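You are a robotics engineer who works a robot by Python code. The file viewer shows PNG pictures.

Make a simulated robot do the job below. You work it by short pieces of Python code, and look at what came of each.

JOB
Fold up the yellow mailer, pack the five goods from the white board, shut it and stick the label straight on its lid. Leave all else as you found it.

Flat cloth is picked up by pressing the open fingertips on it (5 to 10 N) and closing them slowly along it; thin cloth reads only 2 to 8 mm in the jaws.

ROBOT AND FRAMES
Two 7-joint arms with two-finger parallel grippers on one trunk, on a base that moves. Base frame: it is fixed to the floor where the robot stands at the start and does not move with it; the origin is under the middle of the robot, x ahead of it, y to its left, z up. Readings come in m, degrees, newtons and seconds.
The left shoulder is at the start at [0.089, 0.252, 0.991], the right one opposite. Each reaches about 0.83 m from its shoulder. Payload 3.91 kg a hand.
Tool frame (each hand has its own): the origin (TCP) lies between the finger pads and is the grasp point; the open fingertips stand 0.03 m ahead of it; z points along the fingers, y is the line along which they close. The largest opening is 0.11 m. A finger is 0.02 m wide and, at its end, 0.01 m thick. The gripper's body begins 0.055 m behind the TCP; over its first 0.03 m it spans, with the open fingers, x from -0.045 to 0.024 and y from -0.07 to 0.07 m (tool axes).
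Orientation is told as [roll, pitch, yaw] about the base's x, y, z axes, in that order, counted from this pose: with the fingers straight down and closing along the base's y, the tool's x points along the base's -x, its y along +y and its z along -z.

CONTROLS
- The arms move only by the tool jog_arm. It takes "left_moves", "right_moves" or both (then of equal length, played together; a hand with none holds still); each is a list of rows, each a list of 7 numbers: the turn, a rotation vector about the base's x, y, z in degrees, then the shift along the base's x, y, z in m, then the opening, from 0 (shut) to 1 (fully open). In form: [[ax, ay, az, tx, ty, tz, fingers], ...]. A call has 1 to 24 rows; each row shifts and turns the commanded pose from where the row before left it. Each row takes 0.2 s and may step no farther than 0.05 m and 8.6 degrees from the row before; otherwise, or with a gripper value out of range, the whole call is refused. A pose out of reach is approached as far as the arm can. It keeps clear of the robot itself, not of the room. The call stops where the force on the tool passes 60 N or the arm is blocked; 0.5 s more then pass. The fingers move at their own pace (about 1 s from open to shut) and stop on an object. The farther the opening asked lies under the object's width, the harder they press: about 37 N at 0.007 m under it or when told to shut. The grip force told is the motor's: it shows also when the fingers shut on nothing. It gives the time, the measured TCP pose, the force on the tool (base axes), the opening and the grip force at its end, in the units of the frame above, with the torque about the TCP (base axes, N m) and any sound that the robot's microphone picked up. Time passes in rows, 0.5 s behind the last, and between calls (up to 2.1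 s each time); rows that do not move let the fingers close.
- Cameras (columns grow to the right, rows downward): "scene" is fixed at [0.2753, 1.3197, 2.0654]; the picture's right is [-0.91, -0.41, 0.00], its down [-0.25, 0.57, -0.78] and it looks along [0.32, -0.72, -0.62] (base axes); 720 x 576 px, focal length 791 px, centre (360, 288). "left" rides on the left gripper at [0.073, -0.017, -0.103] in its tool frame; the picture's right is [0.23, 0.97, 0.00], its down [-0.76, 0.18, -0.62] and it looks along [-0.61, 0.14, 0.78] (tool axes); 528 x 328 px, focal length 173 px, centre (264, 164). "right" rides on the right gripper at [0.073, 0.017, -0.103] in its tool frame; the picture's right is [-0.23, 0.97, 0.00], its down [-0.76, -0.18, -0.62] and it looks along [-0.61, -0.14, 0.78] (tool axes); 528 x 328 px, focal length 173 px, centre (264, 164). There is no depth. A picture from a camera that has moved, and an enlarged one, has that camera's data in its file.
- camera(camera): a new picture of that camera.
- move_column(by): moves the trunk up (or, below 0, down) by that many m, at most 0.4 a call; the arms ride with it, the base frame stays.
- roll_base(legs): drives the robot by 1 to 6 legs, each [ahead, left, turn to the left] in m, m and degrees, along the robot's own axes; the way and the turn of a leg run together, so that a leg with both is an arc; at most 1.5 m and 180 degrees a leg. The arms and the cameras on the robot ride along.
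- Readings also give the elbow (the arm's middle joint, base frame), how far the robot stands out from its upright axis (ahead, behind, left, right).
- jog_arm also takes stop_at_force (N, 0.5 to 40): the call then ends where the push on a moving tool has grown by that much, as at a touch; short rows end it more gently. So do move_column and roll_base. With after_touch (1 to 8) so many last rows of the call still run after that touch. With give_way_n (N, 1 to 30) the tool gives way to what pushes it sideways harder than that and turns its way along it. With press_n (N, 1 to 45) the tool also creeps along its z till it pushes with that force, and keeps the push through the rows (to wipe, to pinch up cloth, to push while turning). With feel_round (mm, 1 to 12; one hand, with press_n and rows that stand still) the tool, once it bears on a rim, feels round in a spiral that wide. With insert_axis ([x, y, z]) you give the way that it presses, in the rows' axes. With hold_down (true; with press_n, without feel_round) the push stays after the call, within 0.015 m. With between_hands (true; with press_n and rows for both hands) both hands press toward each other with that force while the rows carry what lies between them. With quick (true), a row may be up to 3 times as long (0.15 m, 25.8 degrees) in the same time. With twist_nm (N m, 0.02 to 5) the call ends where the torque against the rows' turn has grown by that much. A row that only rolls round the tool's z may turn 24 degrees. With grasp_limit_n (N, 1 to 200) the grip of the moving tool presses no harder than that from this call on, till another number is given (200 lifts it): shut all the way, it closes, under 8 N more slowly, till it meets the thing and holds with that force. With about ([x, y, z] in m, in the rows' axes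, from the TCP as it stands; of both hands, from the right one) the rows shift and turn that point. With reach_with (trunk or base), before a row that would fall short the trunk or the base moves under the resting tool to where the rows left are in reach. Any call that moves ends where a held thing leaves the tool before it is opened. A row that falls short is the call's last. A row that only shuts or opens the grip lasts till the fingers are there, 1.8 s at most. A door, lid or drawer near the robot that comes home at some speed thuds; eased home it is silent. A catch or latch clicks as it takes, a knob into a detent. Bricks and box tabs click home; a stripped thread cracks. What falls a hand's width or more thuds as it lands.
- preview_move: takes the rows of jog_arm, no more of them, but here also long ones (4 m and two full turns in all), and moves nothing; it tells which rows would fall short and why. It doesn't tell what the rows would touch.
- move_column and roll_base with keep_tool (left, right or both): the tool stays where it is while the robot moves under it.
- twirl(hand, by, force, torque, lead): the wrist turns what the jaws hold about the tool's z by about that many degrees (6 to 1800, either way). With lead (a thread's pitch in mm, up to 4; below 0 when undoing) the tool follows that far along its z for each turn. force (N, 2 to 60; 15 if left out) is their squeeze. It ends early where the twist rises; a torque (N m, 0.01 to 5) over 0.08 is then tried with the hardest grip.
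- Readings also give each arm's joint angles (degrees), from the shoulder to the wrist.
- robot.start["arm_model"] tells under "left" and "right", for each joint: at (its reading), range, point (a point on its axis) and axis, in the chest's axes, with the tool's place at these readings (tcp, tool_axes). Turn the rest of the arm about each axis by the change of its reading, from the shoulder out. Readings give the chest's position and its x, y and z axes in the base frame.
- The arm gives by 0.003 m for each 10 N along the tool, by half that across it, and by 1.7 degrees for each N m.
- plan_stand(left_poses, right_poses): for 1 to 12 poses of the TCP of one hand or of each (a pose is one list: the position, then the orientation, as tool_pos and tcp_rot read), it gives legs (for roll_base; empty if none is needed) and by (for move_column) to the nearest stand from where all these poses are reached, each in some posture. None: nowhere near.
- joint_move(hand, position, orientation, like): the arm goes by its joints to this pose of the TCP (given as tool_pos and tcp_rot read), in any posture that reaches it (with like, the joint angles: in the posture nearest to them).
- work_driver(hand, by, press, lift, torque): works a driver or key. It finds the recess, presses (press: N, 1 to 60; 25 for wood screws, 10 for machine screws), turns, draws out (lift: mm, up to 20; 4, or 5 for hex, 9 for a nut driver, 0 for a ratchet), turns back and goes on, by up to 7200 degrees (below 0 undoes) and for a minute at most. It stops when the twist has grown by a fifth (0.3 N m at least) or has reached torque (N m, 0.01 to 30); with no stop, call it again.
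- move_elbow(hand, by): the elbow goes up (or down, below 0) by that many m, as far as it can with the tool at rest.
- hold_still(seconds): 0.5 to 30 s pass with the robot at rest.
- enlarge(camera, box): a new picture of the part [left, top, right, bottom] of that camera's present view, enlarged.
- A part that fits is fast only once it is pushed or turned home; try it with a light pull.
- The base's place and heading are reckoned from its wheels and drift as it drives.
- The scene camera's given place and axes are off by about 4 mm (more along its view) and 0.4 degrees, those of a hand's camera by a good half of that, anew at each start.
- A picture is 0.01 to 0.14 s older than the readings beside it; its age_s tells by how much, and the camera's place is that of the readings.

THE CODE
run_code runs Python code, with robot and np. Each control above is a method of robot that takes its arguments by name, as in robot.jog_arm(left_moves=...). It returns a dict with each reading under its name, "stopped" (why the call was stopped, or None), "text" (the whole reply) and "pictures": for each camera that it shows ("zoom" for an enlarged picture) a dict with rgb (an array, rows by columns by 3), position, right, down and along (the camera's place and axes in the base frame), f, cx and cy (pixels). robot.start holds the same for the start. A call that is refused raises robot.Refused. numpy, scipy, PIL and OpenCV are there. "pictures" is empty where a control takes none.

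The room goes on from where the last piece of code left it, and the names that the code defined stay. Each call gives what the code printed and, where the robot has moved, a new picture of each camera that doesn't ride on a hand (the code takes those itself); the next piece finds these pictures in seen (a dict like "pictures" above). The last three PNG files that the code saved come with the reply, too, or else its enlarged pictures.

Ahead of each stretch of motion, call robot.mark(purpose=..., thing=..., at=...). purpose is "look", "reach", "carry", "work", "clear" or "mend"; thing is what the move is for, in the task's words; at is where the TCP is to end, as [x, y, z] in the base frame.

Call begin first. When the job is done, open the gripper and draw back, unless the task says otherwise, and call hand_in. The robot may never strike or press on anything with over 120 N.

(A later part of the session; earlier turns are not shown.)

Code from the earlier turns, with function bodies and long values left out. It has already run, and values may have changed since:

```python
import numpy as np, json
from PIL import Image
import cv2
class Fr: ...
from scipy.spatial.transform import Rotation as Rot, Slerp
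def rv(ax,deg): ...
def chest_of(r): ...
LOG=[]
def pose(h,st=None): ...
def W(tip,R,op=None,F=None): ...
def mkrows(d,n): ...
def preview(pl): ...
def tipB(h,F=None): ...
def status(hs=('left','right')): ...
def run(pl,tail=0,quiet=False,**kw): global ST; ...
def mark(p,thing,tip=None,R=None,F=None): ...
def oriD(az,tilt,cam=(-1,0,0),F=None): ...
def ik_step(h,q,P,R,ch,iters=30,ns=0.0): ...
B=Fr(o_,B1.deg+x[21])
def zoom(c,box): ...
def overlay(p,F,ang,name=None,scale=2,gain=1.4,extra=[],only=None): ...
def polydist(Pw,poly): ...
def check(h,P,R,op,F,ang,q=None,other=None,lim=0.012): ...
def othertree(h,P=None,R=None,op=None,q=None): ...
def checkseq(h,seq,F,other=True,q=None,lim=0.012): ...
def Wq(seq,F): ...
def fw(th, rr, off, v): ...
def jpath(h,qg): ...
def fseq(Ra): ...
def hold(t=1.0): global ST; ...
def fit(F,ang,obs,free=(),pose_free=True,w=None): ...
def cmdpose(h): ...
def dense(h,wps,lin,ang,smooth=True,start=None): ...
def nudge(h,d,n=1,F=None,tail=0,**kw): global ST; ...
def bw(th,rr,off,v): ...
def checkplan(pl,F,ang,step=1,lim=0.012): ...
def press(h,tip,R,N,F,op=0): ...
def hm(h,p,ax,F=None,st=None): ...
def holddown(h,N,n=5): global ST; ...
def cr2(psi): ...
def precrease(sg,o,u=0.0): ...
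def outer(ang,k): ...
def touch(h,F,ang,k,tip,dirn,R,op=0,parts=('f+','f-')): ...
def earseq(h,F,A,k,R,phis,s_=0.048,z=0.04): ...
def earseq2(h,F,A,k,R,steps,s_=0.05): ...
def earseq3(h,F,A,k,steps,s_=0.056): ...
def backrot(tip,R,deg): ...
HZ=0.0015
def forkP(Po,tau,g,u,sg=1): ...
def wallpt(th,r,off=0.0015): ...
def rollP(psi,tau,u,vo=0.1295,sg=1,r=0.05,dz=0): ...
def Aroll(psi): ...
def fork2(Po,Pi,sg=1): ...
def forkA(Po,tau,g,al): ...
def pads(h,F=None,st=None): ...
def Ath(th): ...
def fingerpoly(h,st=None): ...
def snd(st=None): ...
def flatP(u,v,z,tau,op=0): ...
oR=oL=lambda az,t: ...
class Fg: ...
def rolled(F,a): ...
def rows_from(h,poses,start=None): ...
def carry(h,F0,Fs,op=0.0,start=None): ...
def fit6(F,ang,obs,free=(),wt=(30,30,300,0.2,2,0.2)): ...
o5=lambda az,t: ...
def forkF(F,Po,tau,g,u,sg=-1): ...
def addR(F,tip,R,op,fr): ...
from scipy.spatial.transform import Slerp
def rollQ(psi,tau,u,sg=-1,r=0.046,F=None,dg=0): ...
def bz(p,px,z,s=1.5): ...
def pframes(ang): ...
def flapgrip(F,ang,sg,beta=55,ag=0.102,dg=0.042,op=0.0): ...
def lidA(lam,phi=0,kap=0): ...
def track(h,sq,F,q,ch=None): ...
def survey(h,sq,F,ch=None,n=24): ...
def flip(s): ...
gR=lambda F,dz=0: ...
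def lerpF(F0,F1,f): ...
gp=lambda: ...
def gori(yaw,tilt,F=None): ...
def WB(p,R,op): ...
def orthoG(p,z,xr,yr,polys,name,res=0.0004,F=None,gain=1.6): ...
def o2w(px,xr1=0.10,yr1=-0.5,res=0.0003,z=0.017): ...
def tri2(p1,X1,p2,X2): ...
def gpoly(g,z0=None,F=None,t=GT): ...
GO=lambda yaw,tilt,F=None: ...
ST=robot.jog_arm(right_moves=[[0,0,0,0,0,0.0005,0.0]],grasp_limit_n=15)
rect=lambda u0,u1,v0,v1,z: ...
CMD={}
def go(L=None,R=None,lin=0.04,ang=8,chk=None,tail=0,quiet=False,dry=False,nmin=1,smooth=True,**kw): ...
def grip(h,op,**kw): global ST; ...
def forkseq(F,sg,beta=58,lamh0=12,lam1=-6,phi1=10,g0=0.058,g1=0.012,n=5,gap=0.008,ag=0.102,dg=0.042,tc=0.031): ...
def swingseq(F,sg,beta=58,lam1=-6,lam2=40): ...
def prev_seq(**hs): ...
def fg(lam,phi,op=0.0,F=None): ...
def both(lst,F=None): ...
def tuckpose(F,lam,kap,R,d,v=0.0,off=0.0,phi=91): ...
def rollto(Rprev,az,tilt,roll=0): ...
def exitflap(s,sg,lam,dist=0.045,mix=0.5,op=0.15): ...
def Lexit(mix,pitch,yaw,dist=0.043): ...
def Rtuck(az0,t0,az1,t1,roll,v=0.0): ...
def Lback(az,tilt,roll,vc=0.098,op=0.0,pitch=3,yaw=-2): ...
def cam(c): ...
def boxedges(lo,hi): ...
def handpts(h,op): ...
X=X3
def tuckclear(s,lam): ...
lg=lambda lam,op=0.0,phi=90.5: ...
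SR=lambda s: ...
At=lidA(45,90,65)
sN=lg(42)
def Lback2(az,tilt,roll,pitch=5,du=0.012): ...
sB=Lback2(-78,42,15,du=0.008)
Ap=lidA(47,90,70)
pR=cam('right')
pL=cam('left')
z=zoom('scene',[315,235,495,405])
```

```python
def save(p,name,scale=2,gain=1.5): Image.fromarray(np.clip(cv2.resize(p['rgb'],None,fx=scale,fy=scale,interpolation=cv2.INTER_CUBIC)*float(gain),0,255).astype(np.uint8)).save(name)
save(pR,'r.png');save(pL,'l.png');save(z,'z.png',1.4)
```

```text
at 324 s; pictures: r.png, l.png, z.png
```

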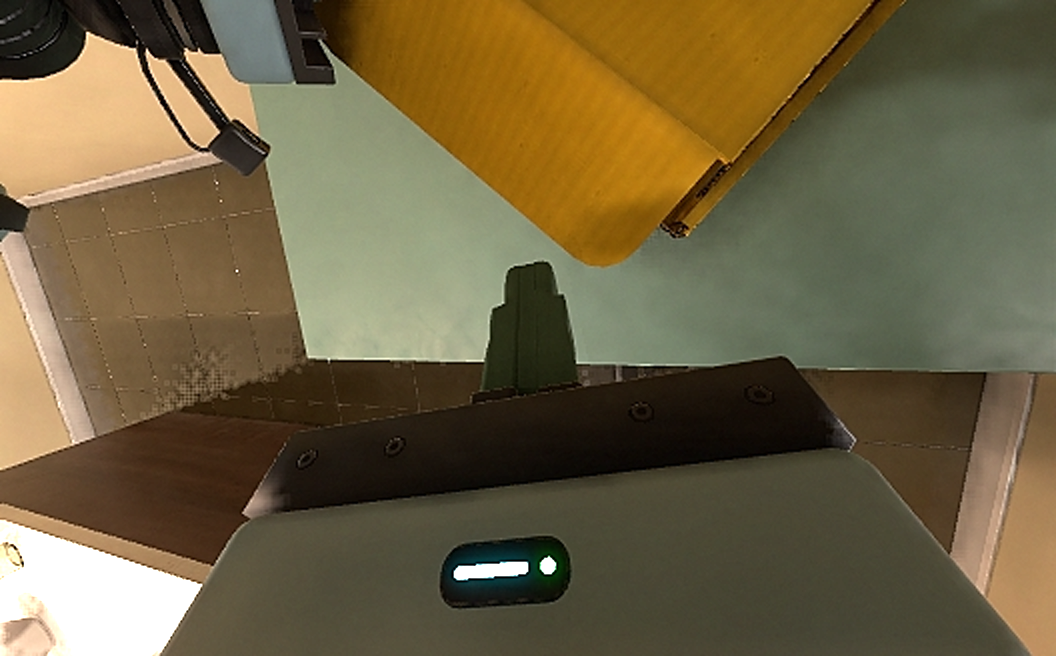

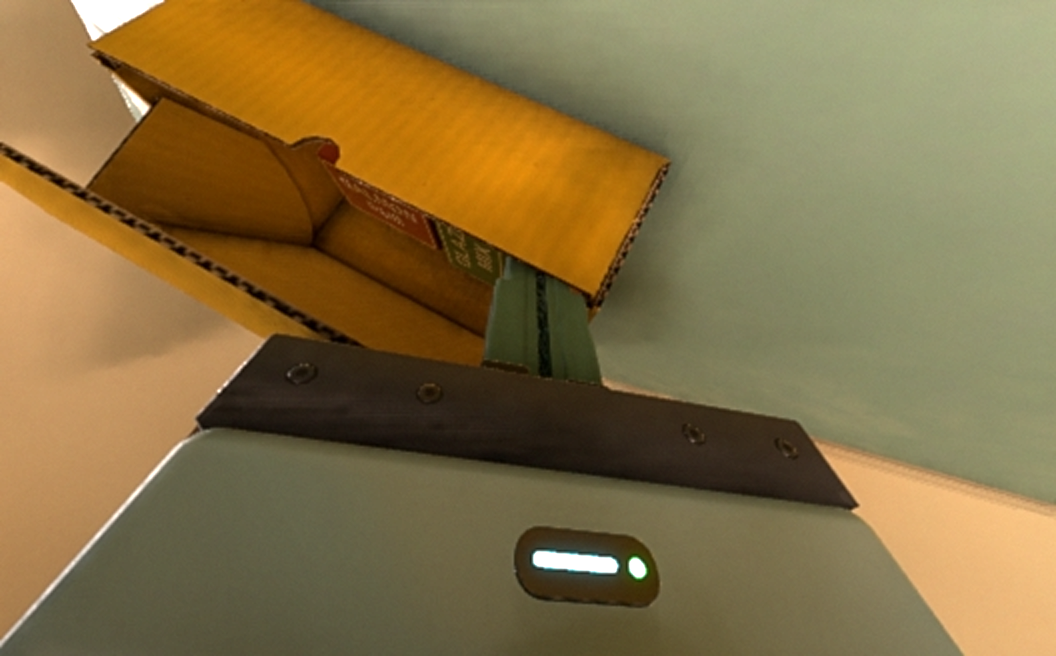

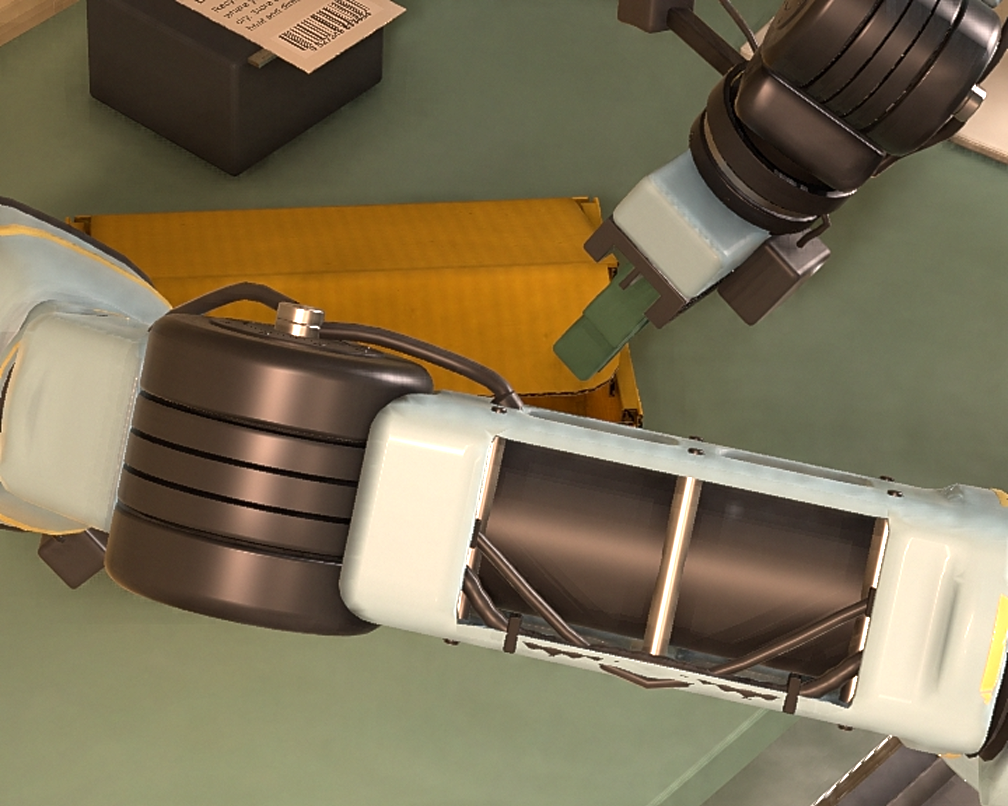

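```python
k=0.5;kz=1/1.4
obs=[('tuck',7,pR,(718*k,159*k)),('lid',2,pR,(729*k,166*k)),('tuck',4,pR,(572*k,254*k)),('F',3,pR,(676*k,236*k)),
     ('F',0,pL,(592*k,299*k)),('F',1,pL,(668*k,160*k)),('F',3,pL,(89*k,45*k)),('dR',5,pL,(161*k,99*k)),('lid',3,pL,(313*k,246*k)),
     ('Bk',1,z,(68*kz,219*kz)),('Bk',2,z,(597*kz,197*kz)),('lid',2,z,(617*kz,264*kz)),('tuck',4,z,(553*kz,394*kz))]
Xg=Fr(B.w([0.0,-0.1,0]),B.deg-38)
import types
def fit2(F,ang,obs,free):
    for _ in range(3): F,ang=fit(F,ang,obs,free)
    return F,ang
X4,A4=fit2(Xg,{**lidA(55,90,45),'F':86},obs,('lid','tuck','dR'))
overlay(pR,X4,A4,'r.png',scale=2,gain=1.4);overlay(pL,X4,A4,'l.png',scale=2,gain=1.4);overlay(z,X4,A4,'z.png',scale=1.4,gain=1.3)
P,R=pose('left'); print('L tip in box',tipB('left',X4),'axes (cols x,y,z)\n',(X4.R.T@R).round(2))
print('pads',pads('left',X4)); print('R tip',tipB('right',X4))
Rk,tk=pframes(A4)['lid']; print('L tip in lid frame (a,v,depth)',(Rk.T@(tipB('left',X4)-tk)-[0.158,0,HZ]).round(4))
print(LOG[-1]['text'][-600:])
```

```text
pose [  0.0119  -0.1303 -43.6077] {'F': 86, 'Bk': 87, 'lid': 66.0, 'dL': 90, 'eBL': 90, 'eBR': 90, 'tL': 90, 'iL': 90, 'eFL': 90, 'eFR': 90, 'sL': 90, 'tR': 90, 'iR': 90, 'sR': 90, 'tuck': 39.1, 'dR': 89.1} res mm [-0.3 -5.  -2.4 -3.9  0.5  0.9 -2.5 -1.9  1.7 -0.4 -1.3  1.1 -0.5 -1.1  0.9 -1.6 -2.7  0.8  3.8 -1.  -3.9  1.2 -1.3  1.1 10.4  1.1]
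pose [  0.0119  -0.1303 -43.6116] {'F': 86, 'Bk': 87, 'lid': 66.0, 'dL': 90, 'eBL': 90, 'eBR': 90, 'tL': 90, 'iL': 90, 'eFL': 90, 'eFR': 90, 'sL': 90, 'tR': 90, 'iR': 90, 'sR': 90, 'tuck': 39.1, 'dR': 89.1} res mm [-0.3 -5.  -2.4 -3.9  0.5  0.9 -2.5 -1.9  1.7 -0.4 -1.3  1.1 -0.5 -1.   0.9 -1.6 -2.7  0.8  3.8 -1.  -3.9  1.1 -1.3  1.1 10.4  1.1]
pose [  0.0119  -0.1303 -43.6116] {'F': 86, 'Bk': 87, 'lid': 66.0, 'dL': 90, 'eBL': 90, 'eBR': 90, 'tL': 90, 'iL': 90, 'eFL': 90, 'eFR': 90, 'sL': 90, 'tR': 90, 'iR': 90, 'sR': 90, 'tuck': 39.1, 'dR': 89.1} res mm [-0.3 -5.  -2.4 -3.9  0.5  0.9 -2.5 -1.9  1.7 -0.4 -1.3  1.1 -0.5 -1.   0.9 -1.6 -2.7  0.8  3.8 -1.  -3.9  1.1 -1.3  1.1 10.4  1.1]
L tip in box [-0.0644  0.0961  0.0721] axes (cols x,y,z)
 [[-0.82  0.15  0.56]
 [-0.08  0.93 -0.37]
 [-0.57 -0.35 -0.74]]
pads (array([-0.0642,  0.0969,  0.0719]), array([-0.0645,  0.0953,  0.0724]))
R tip [-0.1428 -0.0905  0.1707]
L tip in lid frame (a,v,depth) [0.128  0.0961 0.0745]
.0556]
right_tcp_rot: [-12.8, 27.9, 161.8]
right_contact_force: [-0.5, -0.2, -0.2]
right_moment: [0.04, 0.01, -0.02]
right_gripper_width: 0.0
right_finger_force: 29.0
right_joint angles: [141.7, -4.5, -113.6, 104.6, -97.2, 52.9, 109.6]
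right_elbow: [0.4462, -0.1172, 1.36]
left joints allow a turn about the tool's z of: [310.0, -50.0]
trunk travel left (down, up): [-0.451, 0.063]
robot x, y, heading: [0.2017, 0.1827, -19.7]
stands out: [0.663, 0.28, 0.512, 0.312]
chest position: [0.2251, 0.1725, 1.2032]
chest axes: [[0.8831, -0.3212, -0.3419], [0.342, 0.9397, 0.0005], [0.3211, -0.1173, 0.9397]]
at 324 s; pictures: r.png, l.png, z.png
```

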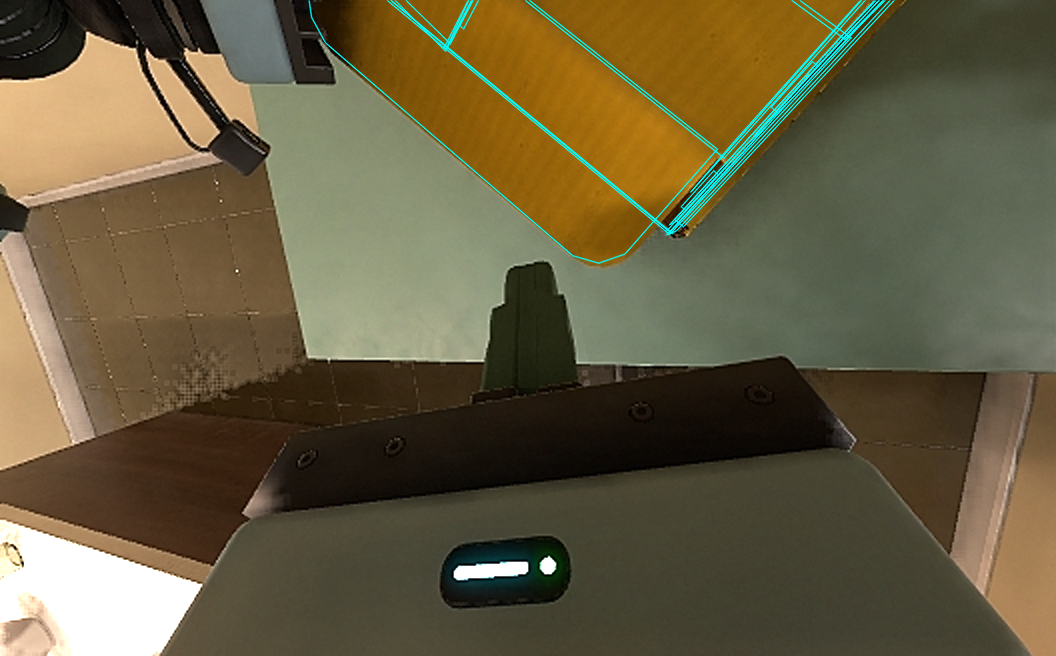

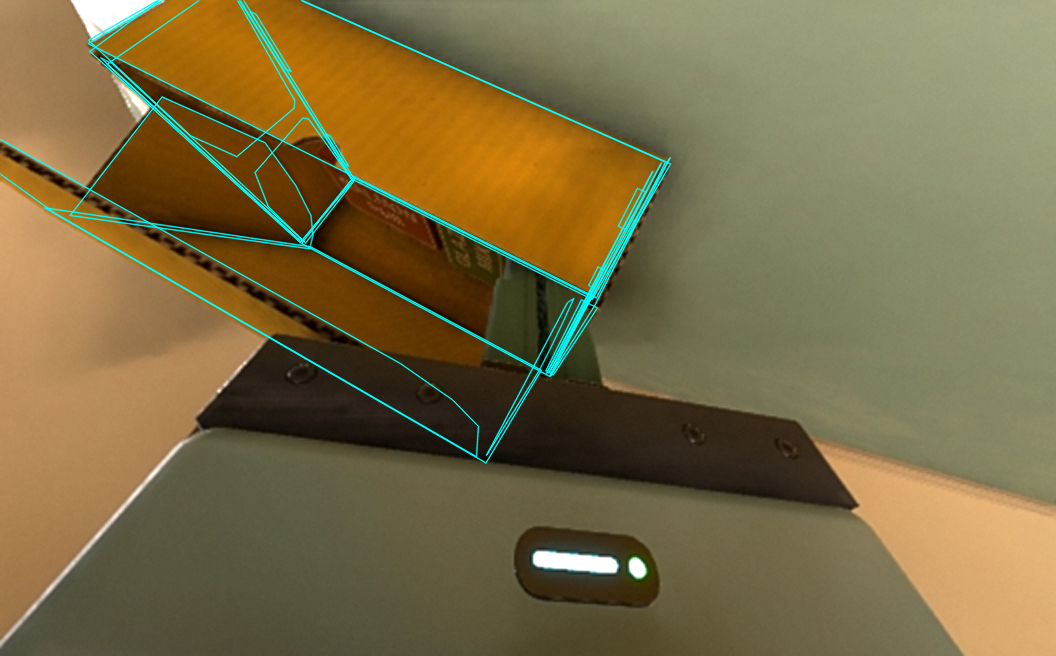

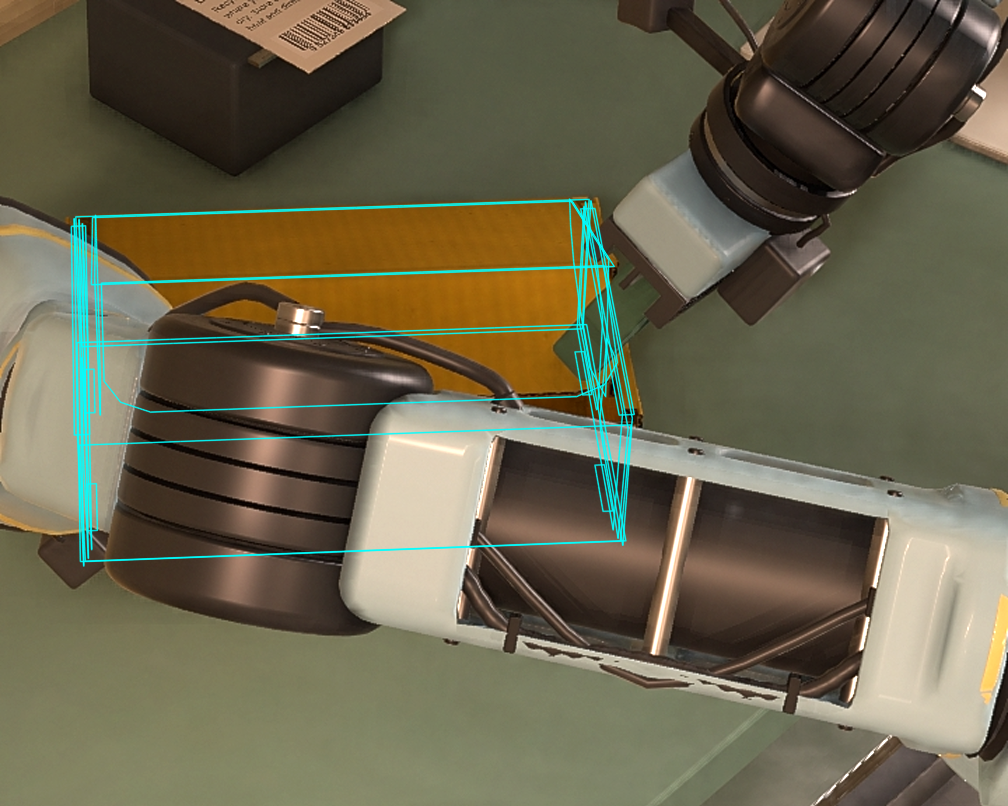

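```python
A4={**A4,'lid':65,'tuck':41,'dL':106}
P0,R0_=CMD['left']
def lidF(F,lam):
    Rk,tk=pframes({**A4,'lid':lam+3})['lid']; return F.R@Rk,F.w(tk)
Rl,tl=lidF(X4,62); relp=Rl.T@(P0-tl); relR=Rl.T@R0_
g0=B.l(X4.w([-0.06,0.098,0]))[:2]; gb=np.array([-0.06,0.098])
def retpath(g1,lam1,n=14,Leff=0.185,yaw1=None):
    g1=np.array(g1);D=np.linalg.norm(g1-g0);pull=np.degrees(np.arctan2(*(g1-g0)[::-1]))%360
    y0=X4.deg-B.deg;h0=y0+np.degrees(np.arctan2(gb[1],gb[0]));th0=np.radians(pull-h0);out=[];Fs=[]
    ys=lambda s: np.degrees(th0-2*np.arctan(np.tan(th0/2)*np.exp(-s*D/Leff)))
    sc=1 if yaw1 is None else (yaw1-y0)/ys(1)
    for i in range(1,n+1):
        s=i/n; s=0.5*s+0.5*(3*s*s-2*s**3); y=y0+sc*ys(s); g=g0+(g1-g0)*s
        c=g-rv([0,0,1],y)[:2,:2]@gb; F=Fr(B.w([c[0],c[1],0]),B.deg+y); lam=62+(lam1-62)*min(1,max(0,(s-0.15)/0.7))
        Rl,tl=lidF(F,lam); out.append((tl+Rl@relp,Rl@relR,0.0));Fs.append((F,lam))
    return out,Fs
qL=np.array(ST['left_joint angles'],float)
for g1,lam1,yaw1 in [((-0.14,-0.016),55,None),((-0.13,-0.005),55,6),((-0.12,0.0),55,5),((-0.13,-0.005),58,8)]:
    ps,Fs=retpath(g1,lam1,yaw1=yaw1); F=Fs[-1][0]
    ex=(ps[-1][0]-0.055*ps[-1][1][:,2],ps[-1][1],0.08)
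    q=qL.copy()
    for p,r,o in ps+[ex]: q,e=ik_step('left',q,p,r,chest_of(ST),ns=1.5)
    print(g1,'box',B.l(F.o).round(3),round(F.deg-B.deg,1),q.round(0),round(e,4)); print(robot.preview_move(left_moves=rows_from('left',ps+[ex],CMD['left'])[0])['text'])
P,R=pose('left'); print(check('left',P,R,0.016,X4,A4,None,None,0.012))
```

```text
(-0.14, -0.016) box [-0.068 -0.106  0.   ] 7.3 [-23. 117.  30. 143.  54. -40.  99.] 0.0
every row is in reach
(-0.13, -0.005) box [-0.06  -0.096  0.   ] 6.0 [-19. 118.  26. 140.  58. -36.  93.] 0.0
every row is in reach
(-0.12, 0.0) box [-0.052 -0.092  0.   ] 5.0 [-17. 120.  22. 138.  60. -32.  90.] 0.0001
every row is in reach
(-0.13, -0.005) box [-0.057 -0.094  0.   ] 8.0 [-25. 116.  29. 143.  46. -41. 102.] 0.0
every row is in reach
f+~F 0, f+~eFL 3, f+~dL 2, f+~sL 5, f+~tL 4, f+~iL 3, f-~F 1, f-~tuck 0, f-~dL 1, body~tuck 0
at 324 s; pictures: scene
```

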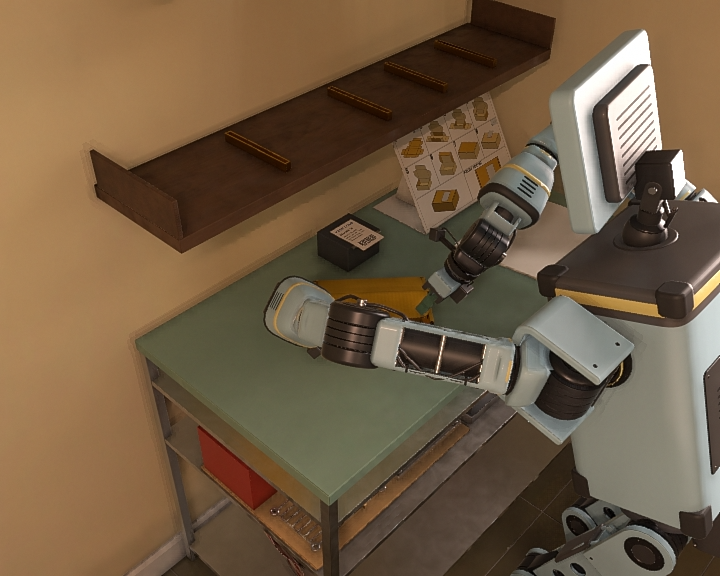

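```python
ps,Fs=retpath((-0.13,-0.005),55,yaw1=6,n=18); X5=Fs[-1][0]
VP=0.015
Rcur=CMD['right'][1]
R0n=rollto(Rcur,0,0.1); 
def RR(az,tilt,F):
    z=oriD(az,tilt,(1,0,1),F)[:,2];a=np.cross(Rcur[:,2],z);s=np.linalg.norm(a)
    return rv(a,np.degrees(np.arctan2(s,Rcur[:,2]@z)))@Rcur
Ra=RR(35,28,X5); Rz=RR(12,42,X5)
hov=tuckpose(X5,55,41,Ra,0.048,VP,0.03); print(np.round(hov[0],3),B.l(X5.w(hov[0])).round(3))
d=dense('right',[WB([-0.153,-0.10,0.195],Rcur,0),W(hov[0],Ra,0,X5)],0.01,3,start=CMD['right']); rR=mkrows(d,7)
rowsR=(rR[0]+[[0,0,0,0,0,0,0.0]]*11,np.vstack([rR[1],[rR[1][-1]]*11]),np.concatenate([rR[2],[rR[2][-1]]*11]))
plM={'left':rows_from('left',ps,CMD['left']),'right':rowsR}
preview(plM); checkplan(plM,X5,None)
for i in (2,4,6,9,12,15,17):
    F,lam=Fs[i]; print(i,B.l(F.o).round(3),round(F.deg-B.deg),check('right',rowsR[1][i+1],rowsR[2][i+1],0,F,{**A4,'lid':lam+3},None,None,0.02))
print(np.abs(np.array(plM['left'][0])).max(0).round(3))
sl=Slerp([0,1],Rot.from_matrix([Ra,Rz])); SR=lambda s:sl(s).as_matrix()
fT=[tuckpose(X5,l,k,SR(s),d_,VP) for l,k,s,d_ in [(55,41,0,0.048),(55,60,0.25,0.047),(55,80,0.5,0.046),(56,98,0.75,0.045),(59,106,0.9,0.045),(63,107,1,0.045),(68,105,1,0.045)]]
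print(robot.preview_move(right_moves=rows_from('right',Wq([hov]+fT,X5),CMD['right'])[0])['text']); checkseq('right',[hov]+fT,X5,other=None)
```

```text
[-0.095  0.015  0.201] [-0.156 -0.091  0.201]
every row is in reach
2 [ 0.005 -0.131  0.   ] -37 
4 [-0.002 -0.13   0.   ] -31 
6 [-0.01  -0.127  0.   ] -24 
9 [-0.023 -0.12   0.   ] -14 
12 [-0.039 -0.11   0.   ] -4 
15 [-0.053 -0.101  0.   ] 3 
17 [-0.06  -0.096  0.   ] 6 
[0.477 0.583 3.564 0.012 0.004 0.002 0.   ]
every row is in reach
[-0.095  0.015  0.201] [ 131.    2. -100.  102.  -96.   62.   98.]  | 
[-0.092  0.015  0.171] [ 123.    3.  -97.  103. -104.   67.   98.]  | f+~tuck 3, f-~tuck 6
[-0.088  0.015  0.153] [ 119.    2.  -97.  104. -113.   71.  103.]  | f+~tuck 3, f-~tuck 6
[-0.08   0.015  0.141] [ 117.    0.  -99.  104. -120.   73.  106.]  | f+~tuck 3, f-~tuck 5
[-0.071  0.015  0.13 ] [ 116.   -1. -101.  104. -126.   76.  109.]  | f+~tuck 3, f-~tuck 5
[-0.069  0.015  0.119] [ 114.   -3. -102.  104. -130.   77.  112.]  | f+~tuck 3, f-~tuck 4
[-0.071  0.015  0.108] [ 113.   -4. -104.  104. -133.   78.  114.]  | f+~tuck 3, f-~tuck 4
[-0.074  0.015  0.095] [ 112.   -4. -105.  104. -135.   79.  115.]  | f+~F 9, f+~tuck 3, f-~F 10, f-~tuck 4
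at 324 s; pictures: scene
```

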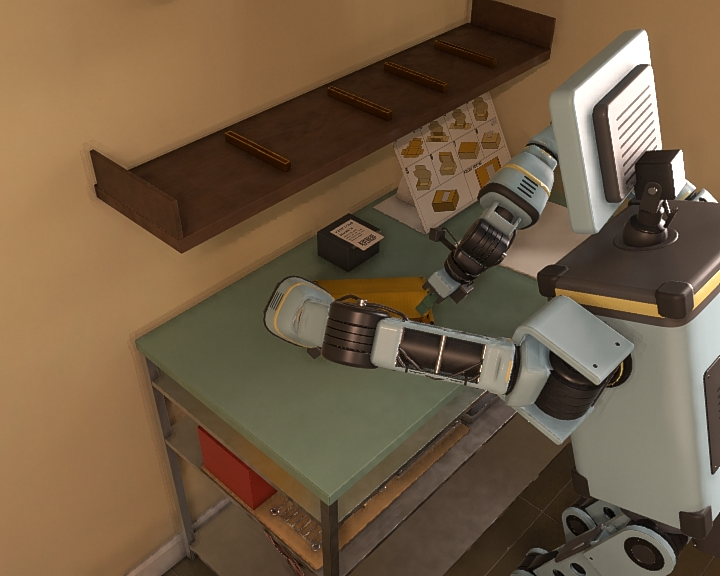

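```python
robot.mark(purpose='mend',thing='yellow mailer (draw it back square)',at=[float(v) for v in ps[-1][0]])
run(plM,tail=2)
for h in plM:
    if ST['stopped']: CMD.pop(h,None)
    else: CMD[h]=(plM[h][1][-1],plM[h][2][-1])
Ap={**A4,'lid':58}
pR=cam('right'); overlay(pR,X5,Ap,'r.png',scale=2,gain=1.4)
pL=cam('left'); overlay(pL,X5,Ap,'l.png',scale=2,gain=1.4)
z=zoom('scene',[315,235,495,405]); overlay(z,X5,Ap,'z.png',scale=1.4,gain=1.3)
```

```text
left tip [-0.1363 -0.0081  0.0881] az -32 tilt 36.2 F [ 0.2 -0.5  0.9] M [0.14 0.03 0.05] w 0.0016 gf 36.7 q [-22. 144.  13. 135.  17. -22. 145.] elb [-0.33  0.22  0.52]
right tip [-0.1556 -0.091   0.2013] az 41 tilt 28.0 F [-0.2 -0.2  0.9] M [-0.01  0.03 -0.03] w 0.0 gf 28.8 q [ 141.    0. -108.  103.  -89.   53.   98.] elb [-0.25 -0.45  0.5 ]
t 327.7 stopped None ["left joints allow a turn about the tool's z of: [320.0, -80.0]", "right joints allow a turn about the tool's z of: [80.0, -270.0]"]
at 328 s; pictures: scene, r.png, l.png, z.png
```

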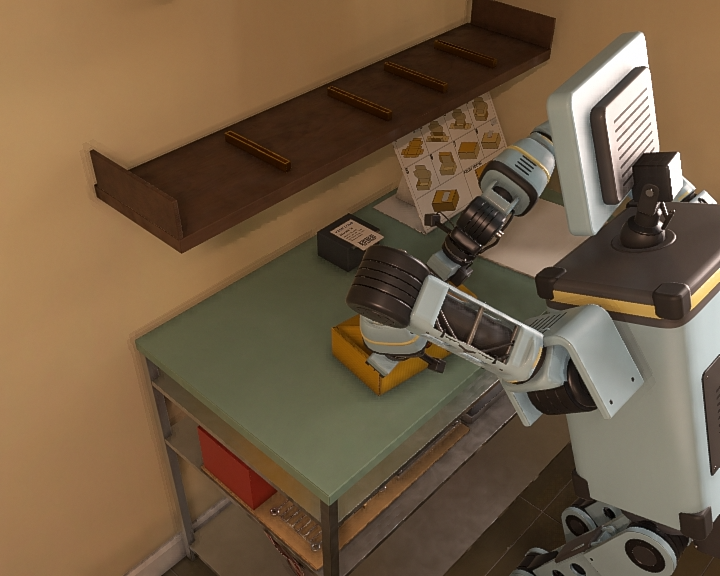

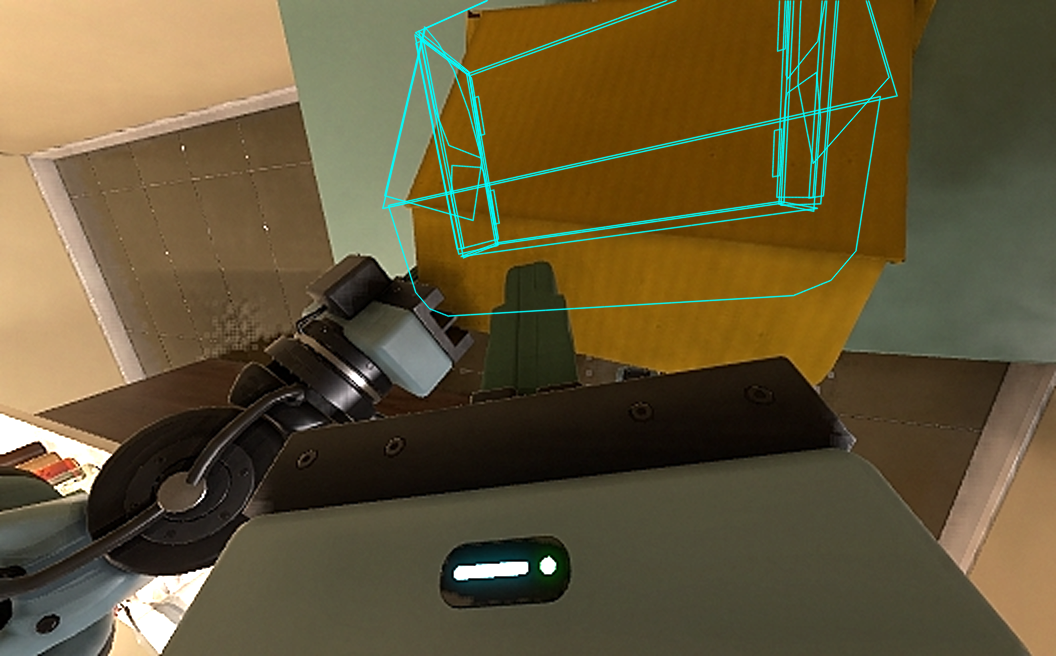

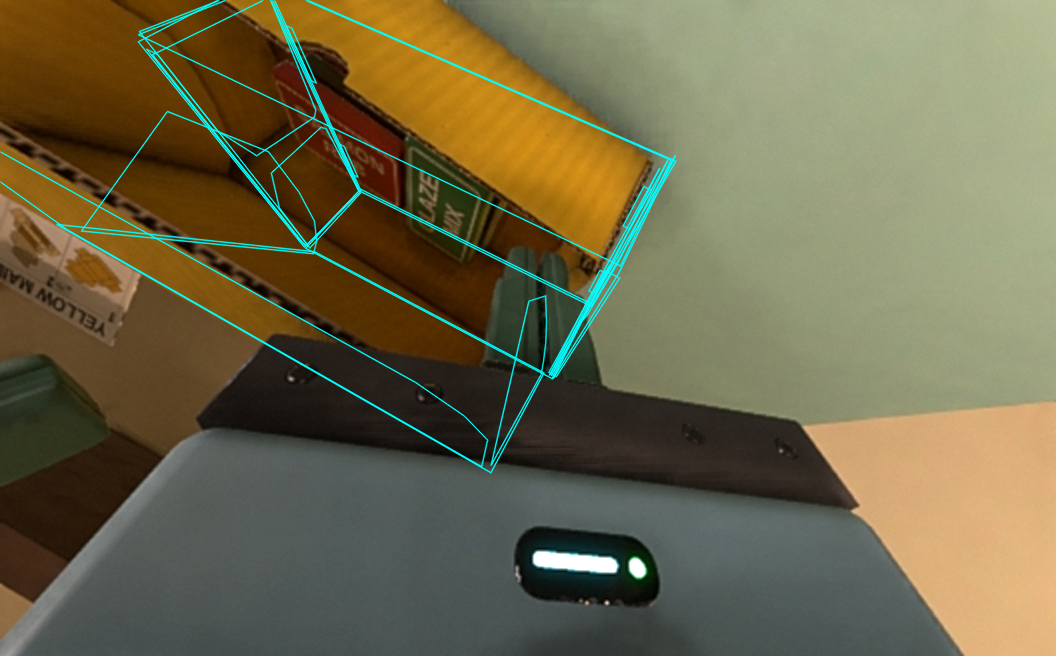

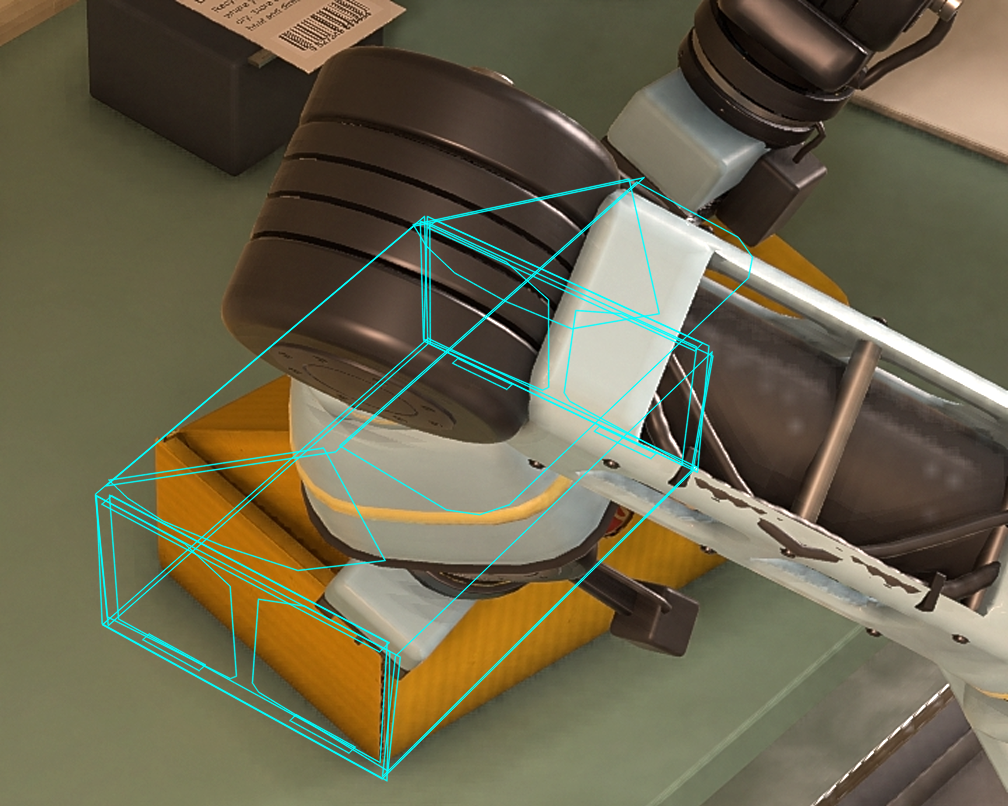

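```python
k=0.5;kz=1/1.4
obs=[('lid',1,pR,(410*k,211*k)),('lid',2,pR,(905*k,261*k)),('Bk',1,pR,(468*k,12*k)),('tuck',6,pR,(838*k,358*k)),
     ('F',1,pL,(652*k,158*k)),('F',0,pL,(602*k,262*k)),
     ('Bk',1,z,(157*kz,443*kz)),('Bk',0,z,(160*kz,573*kz)),('F',1,z,(385*kz,760*kz)),('F',0,z,(385*kz,655*kz))]
X6,A6=fit2(Fr(B.w([-0.085,-0.11,0]),B.deg-10),Ap,obs,('lid','tuck'))
overlay(pR,X6,A6,'r.png',scale=2,gain=1.4);overlay(pL,X6,A6,'l.png',scale=2,gain=1.4);overlay(z,X6,A6,'z.png',scale=1.4,gain=1.3)
P,R=pose('left'); print('L tip in box',tipB('left',X6),'axes (cols x,y,z)\n',(X6.R.T@R).round(2))
Rk,tk=pframes(A6)['lid']; print('L tip in lid frame (a,v,depth)',(Rk.T@(tipB('left',X6)-tk)-[0.158,0,HZ]).round(4)); print('R tip',tipB('right',X6))
print(check('left',P,R,0.016,X6,A6,None,None,0.012))
```

```text
pose [-0.0845 -0.1218 -6.9842] {'F': 86, 'Bk': 87, 'lid': 59.9, 'dL': 106, 'eBL': 90, 'eBR': 90, 'tL': 90, 'iL': 90, 'eFL': 90, 'eFR': 90, 'sL': 90, 'tR': 90, 'iR': 90, 'sR': 90, 'tuck': 40.9, 'dR': 89.1} res mm [-1.1 -1.9 -1.4 -6.  -0.8 -0.8 -4.6  3.2  0.2  0.3 -0.3  0.2  1.3 -0.5  4.3  0.4  1.4  0.8  6.2 -5.2]
pose [-0.0845 -0.1218 -6.9838] {'F': 86, 'Bk': 87, 'lid': 59.9, 'dL': 106, 'eBL': 90, 'eBR': 90, 'tL': 90, 'iL': 90, 'eFL': 90, 'eFR': 90, 'sL': 90, 'tR': 90, 'iR': 90, 'sR': 90, 'tuck': 40.9, 'dR': 89.1} res mm [-1.1 -1.9 -1.4 -6.  -0.8 -0.8 -4.6  3.2  0.2  0.3 -0.3  0.2  1.3 -0.5  4.3  0.4  1.4  0.8  6.2 -5.2]
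pose [-0.0845 -0.1218 -6.9838] {'F': 86, 'Bk': 87, 'lid': 59.9, 'dL': 106, 'eBL': 90, 'eBR': 90, 'tL': 90, 'iL': 90, 'eFL': 90, 'eFR': 90, 'sL': 90, 'tR': 90, 'iR': 90, 'sR': 90, 'tuck': 40.9, 'dR': 89.1} res mm [-1.1 -1.9 -1.4 -6.  -0.8 -0.8 -4.6  3.2  0.2  0.3 -0.3  0.2  1.3 -0.5  4.3  0.4  1.4  0.8  6.2 -5.2]
L tip in box [-0.0653  0.1066  0.0881] axes (cols x,y,z)
 [[-0.84 -0.1   0.53]
 [-0.27  0.93 -0.25]
 [-0.47 -0.36 -0.81]]
L tip in lid frame (a,v,depth) [0.1288 0.1066 0.0748]
R tip [-0.0743  0.0219  0.2013]
f+~F 7, f+~eFL 9, f+~sL 10, f+~tL 6, f+~iL 6, f-~F 11, f-~tuck 0, f-~dL 1, body~tuck 1
at 328 s; pictures: r.png, l.png, z.png
```

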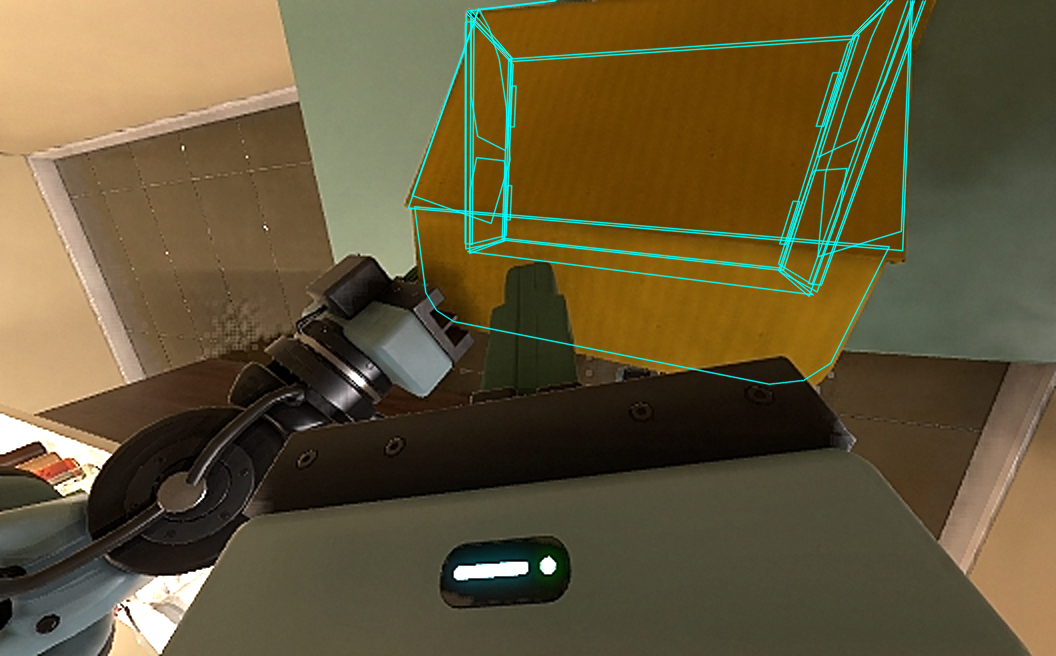

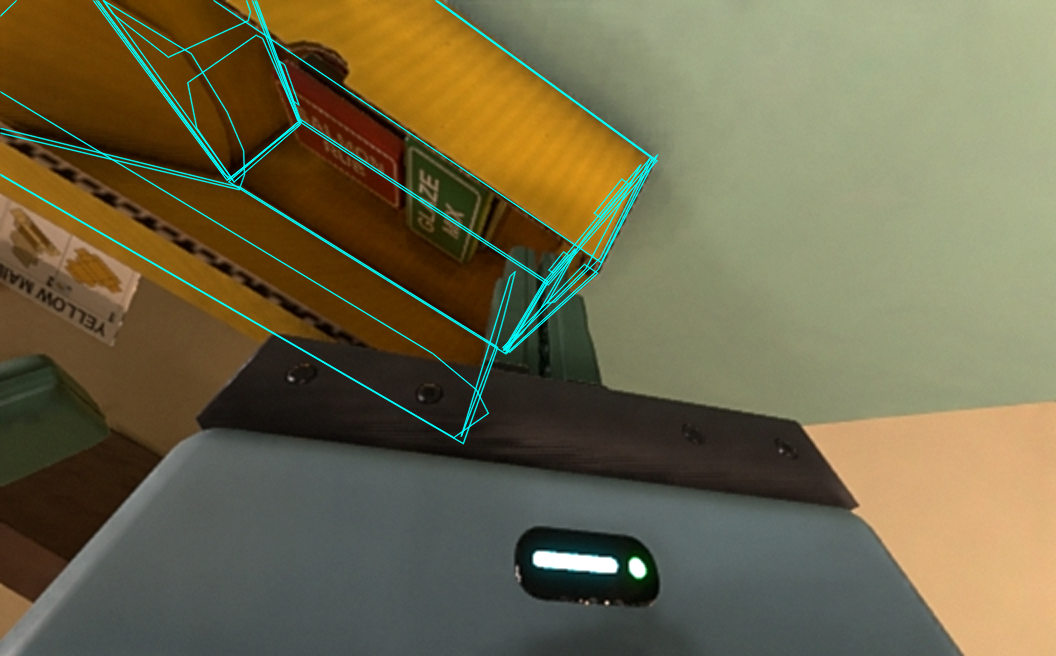

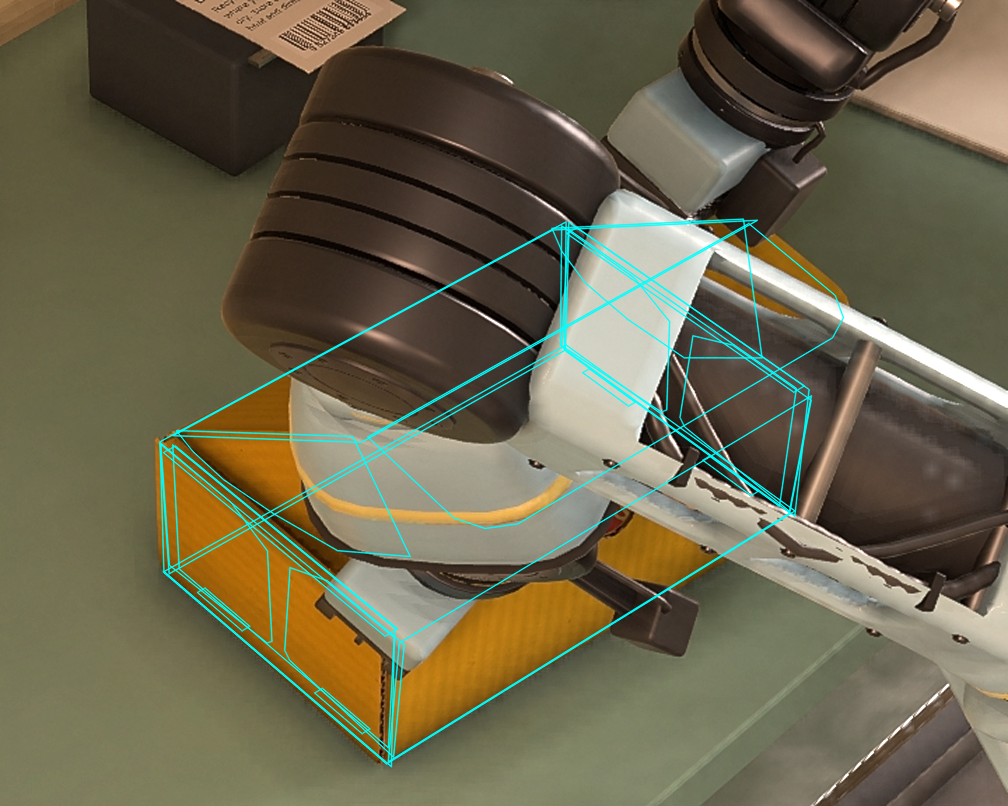

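```python
X=Fr(X6.w([-0.002,0,0]),X6.deg-0.3); A6={**A6,'lid':60.3}
Ra=CMD['right'][1]
t1=tuckpose(X,57.3,41,Ra,0.049,VP,0.012); t2=tuckpose(X,57.3,41,Ra,0.049,VP,-0.004)
mark('mend','tuck flap of the lid',t2[0],Ra,X)
go(R=Wq([t1],X),lin=0.015,quiet=True,chk=A6)
go(R=Wq([t2],X),lin=0.004,stop_at_force=1.5)
print(tipB('right',X),np.round(tuckpose(X,57.3,41,Ra,0.049,VP,0)[0],4))
PL,RL=CMD['left']; yo=RL[:,1]*np.sign((X.R.T@RL[:,1])[1])
ex=[(PL-0.02*RL[:,2]+0.005*yo,RL,0.11),(PL-0.045*RL[:,2]+0.010*yo,RL,0.13)]
print(robot.preview_move(left_moves=rows_from('left',ex,CMD['left'])[0])['text'])
for p,r,o in ex: print(X.l(p+0.03*r[:,2]).round(3),check('left',p,r,o,X,{**A6,'dL':91},None,None,0.012))
```

```text
every row is in reach
every row is in reach
left tip [-0.1362 -0.0078  0.0876] az -32 tilt 36.1 F [ 0.4 -1.1 -0.9] M [0.12 0.03 0.09] w 0.0016 gf 37.0 q [-23. 144.  13. 134.  17. -23. 145.] elb [-0.33  0.22  0.51]
right tip [-0.1796 -0.0937  0.1693] az 41 tilt 28.0 F [-0.   0.1  0.1] M [ 0.02  0.01 -0.03] w 0.0 gf 29.0 q [ 140.   -1. -111.  108.  -96.   50.  107.] elb [-0.25 -0.44  0.49]
t 330.0 stopped stopped in row 4 (right hand): the force on the tool changed by as much as was asked; the commanded pose now lies on the row's line, as far along as the tool got ["right joints allow a turn about the tool's z of: [70.0, -280.0]", "stopped in row 4 (right hand): the force on the tool changed by as much as was asked; the commanded pose now lies on the row's line, as far along as the tool got"]
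[-0.0959  0.0158  0.1693] [-0.0965  0.015   0.164 ]
every row is in reach
[-0.075  0.116  0.103] f-~tuck 0
[-0.089  0.127  0.121] f-~tuck 1
at 330 s; pictures: scene
```

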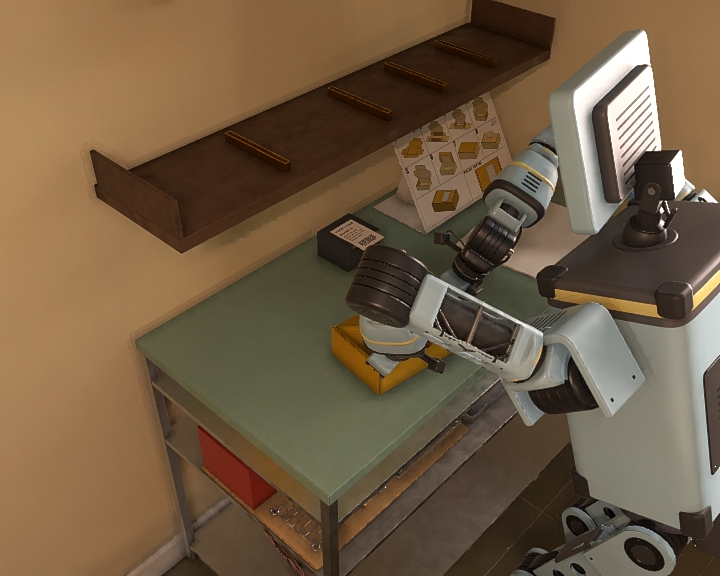

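```python
ex=[(PL-0.016*RL[:,2]+0.007*yo,RL,0.10),(PL-0.034*RL[:,2]+0.022*yo,RL,0.10)]
for p,r,o in ex: print(X.l(p+0.03*r[:,2]).round(3),check('left',p,r,o,X,{**A6,'dL':91},None,None,0.015))
robot.mark(purpose='clear',thing='left dust flap',at=[float(v) for v in ex[-1][0]])
grip('left',0.07)
go(L=ex,lin=0.01,tail=1)
Ap={**A6,'dL':90}
pR=cam('right'); overlay(pR,X,Ap,'r.png',scale=2,gain=1.4,only=['lid','tuck','Bk'])
pL=cam('left'); overlay(pL,X,Ap,'l.png',scale=2,gain=1.4)
z=zoom('scene',[315,235,495,405]); overlay(z,X,Ap,'z.png',scale=1.4,gain=1.3)
```

```text
[-0.073  0.117  0.099] f+~F 11, f+~eFL 12, f+~dL 14, f+~sL 9, f+~tL 12, f+~iL 12, f-~tuck 0, f-~dL 10
[-0.084  0.135  0.108] f-~tuck 14
left w 0.0074 gf 0.1 None
every row is in reach
left tip [-0.1526  0.023   0.1071] az -32 tilt 36.1 F [-0.1 -0.5  0.1] M [-0.01  0.02  0.  ] w 0.0106 gf 0.0 q [-14. 137.   7. 137.  26. -20. 130.] elb [-0.38  0.26  0.52]
right tip [-0.1796 -0.0937  0.1695] az 41 tilt 28.0 F [0.1 0.3 0.1] M [-0.02 -0.05  0.  ] w 0.0 gf 28.6 q [ 140.   -1. -111.  108.  -95.   50.  107.] elb [-0.25 -0.44  0.49]
t 332.3 stopped None ["left joints allow a turn about the tool's z of: [340.0, -90.0]"]
at 332 s; pictures: scene, r.png, l.png, z.png
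```

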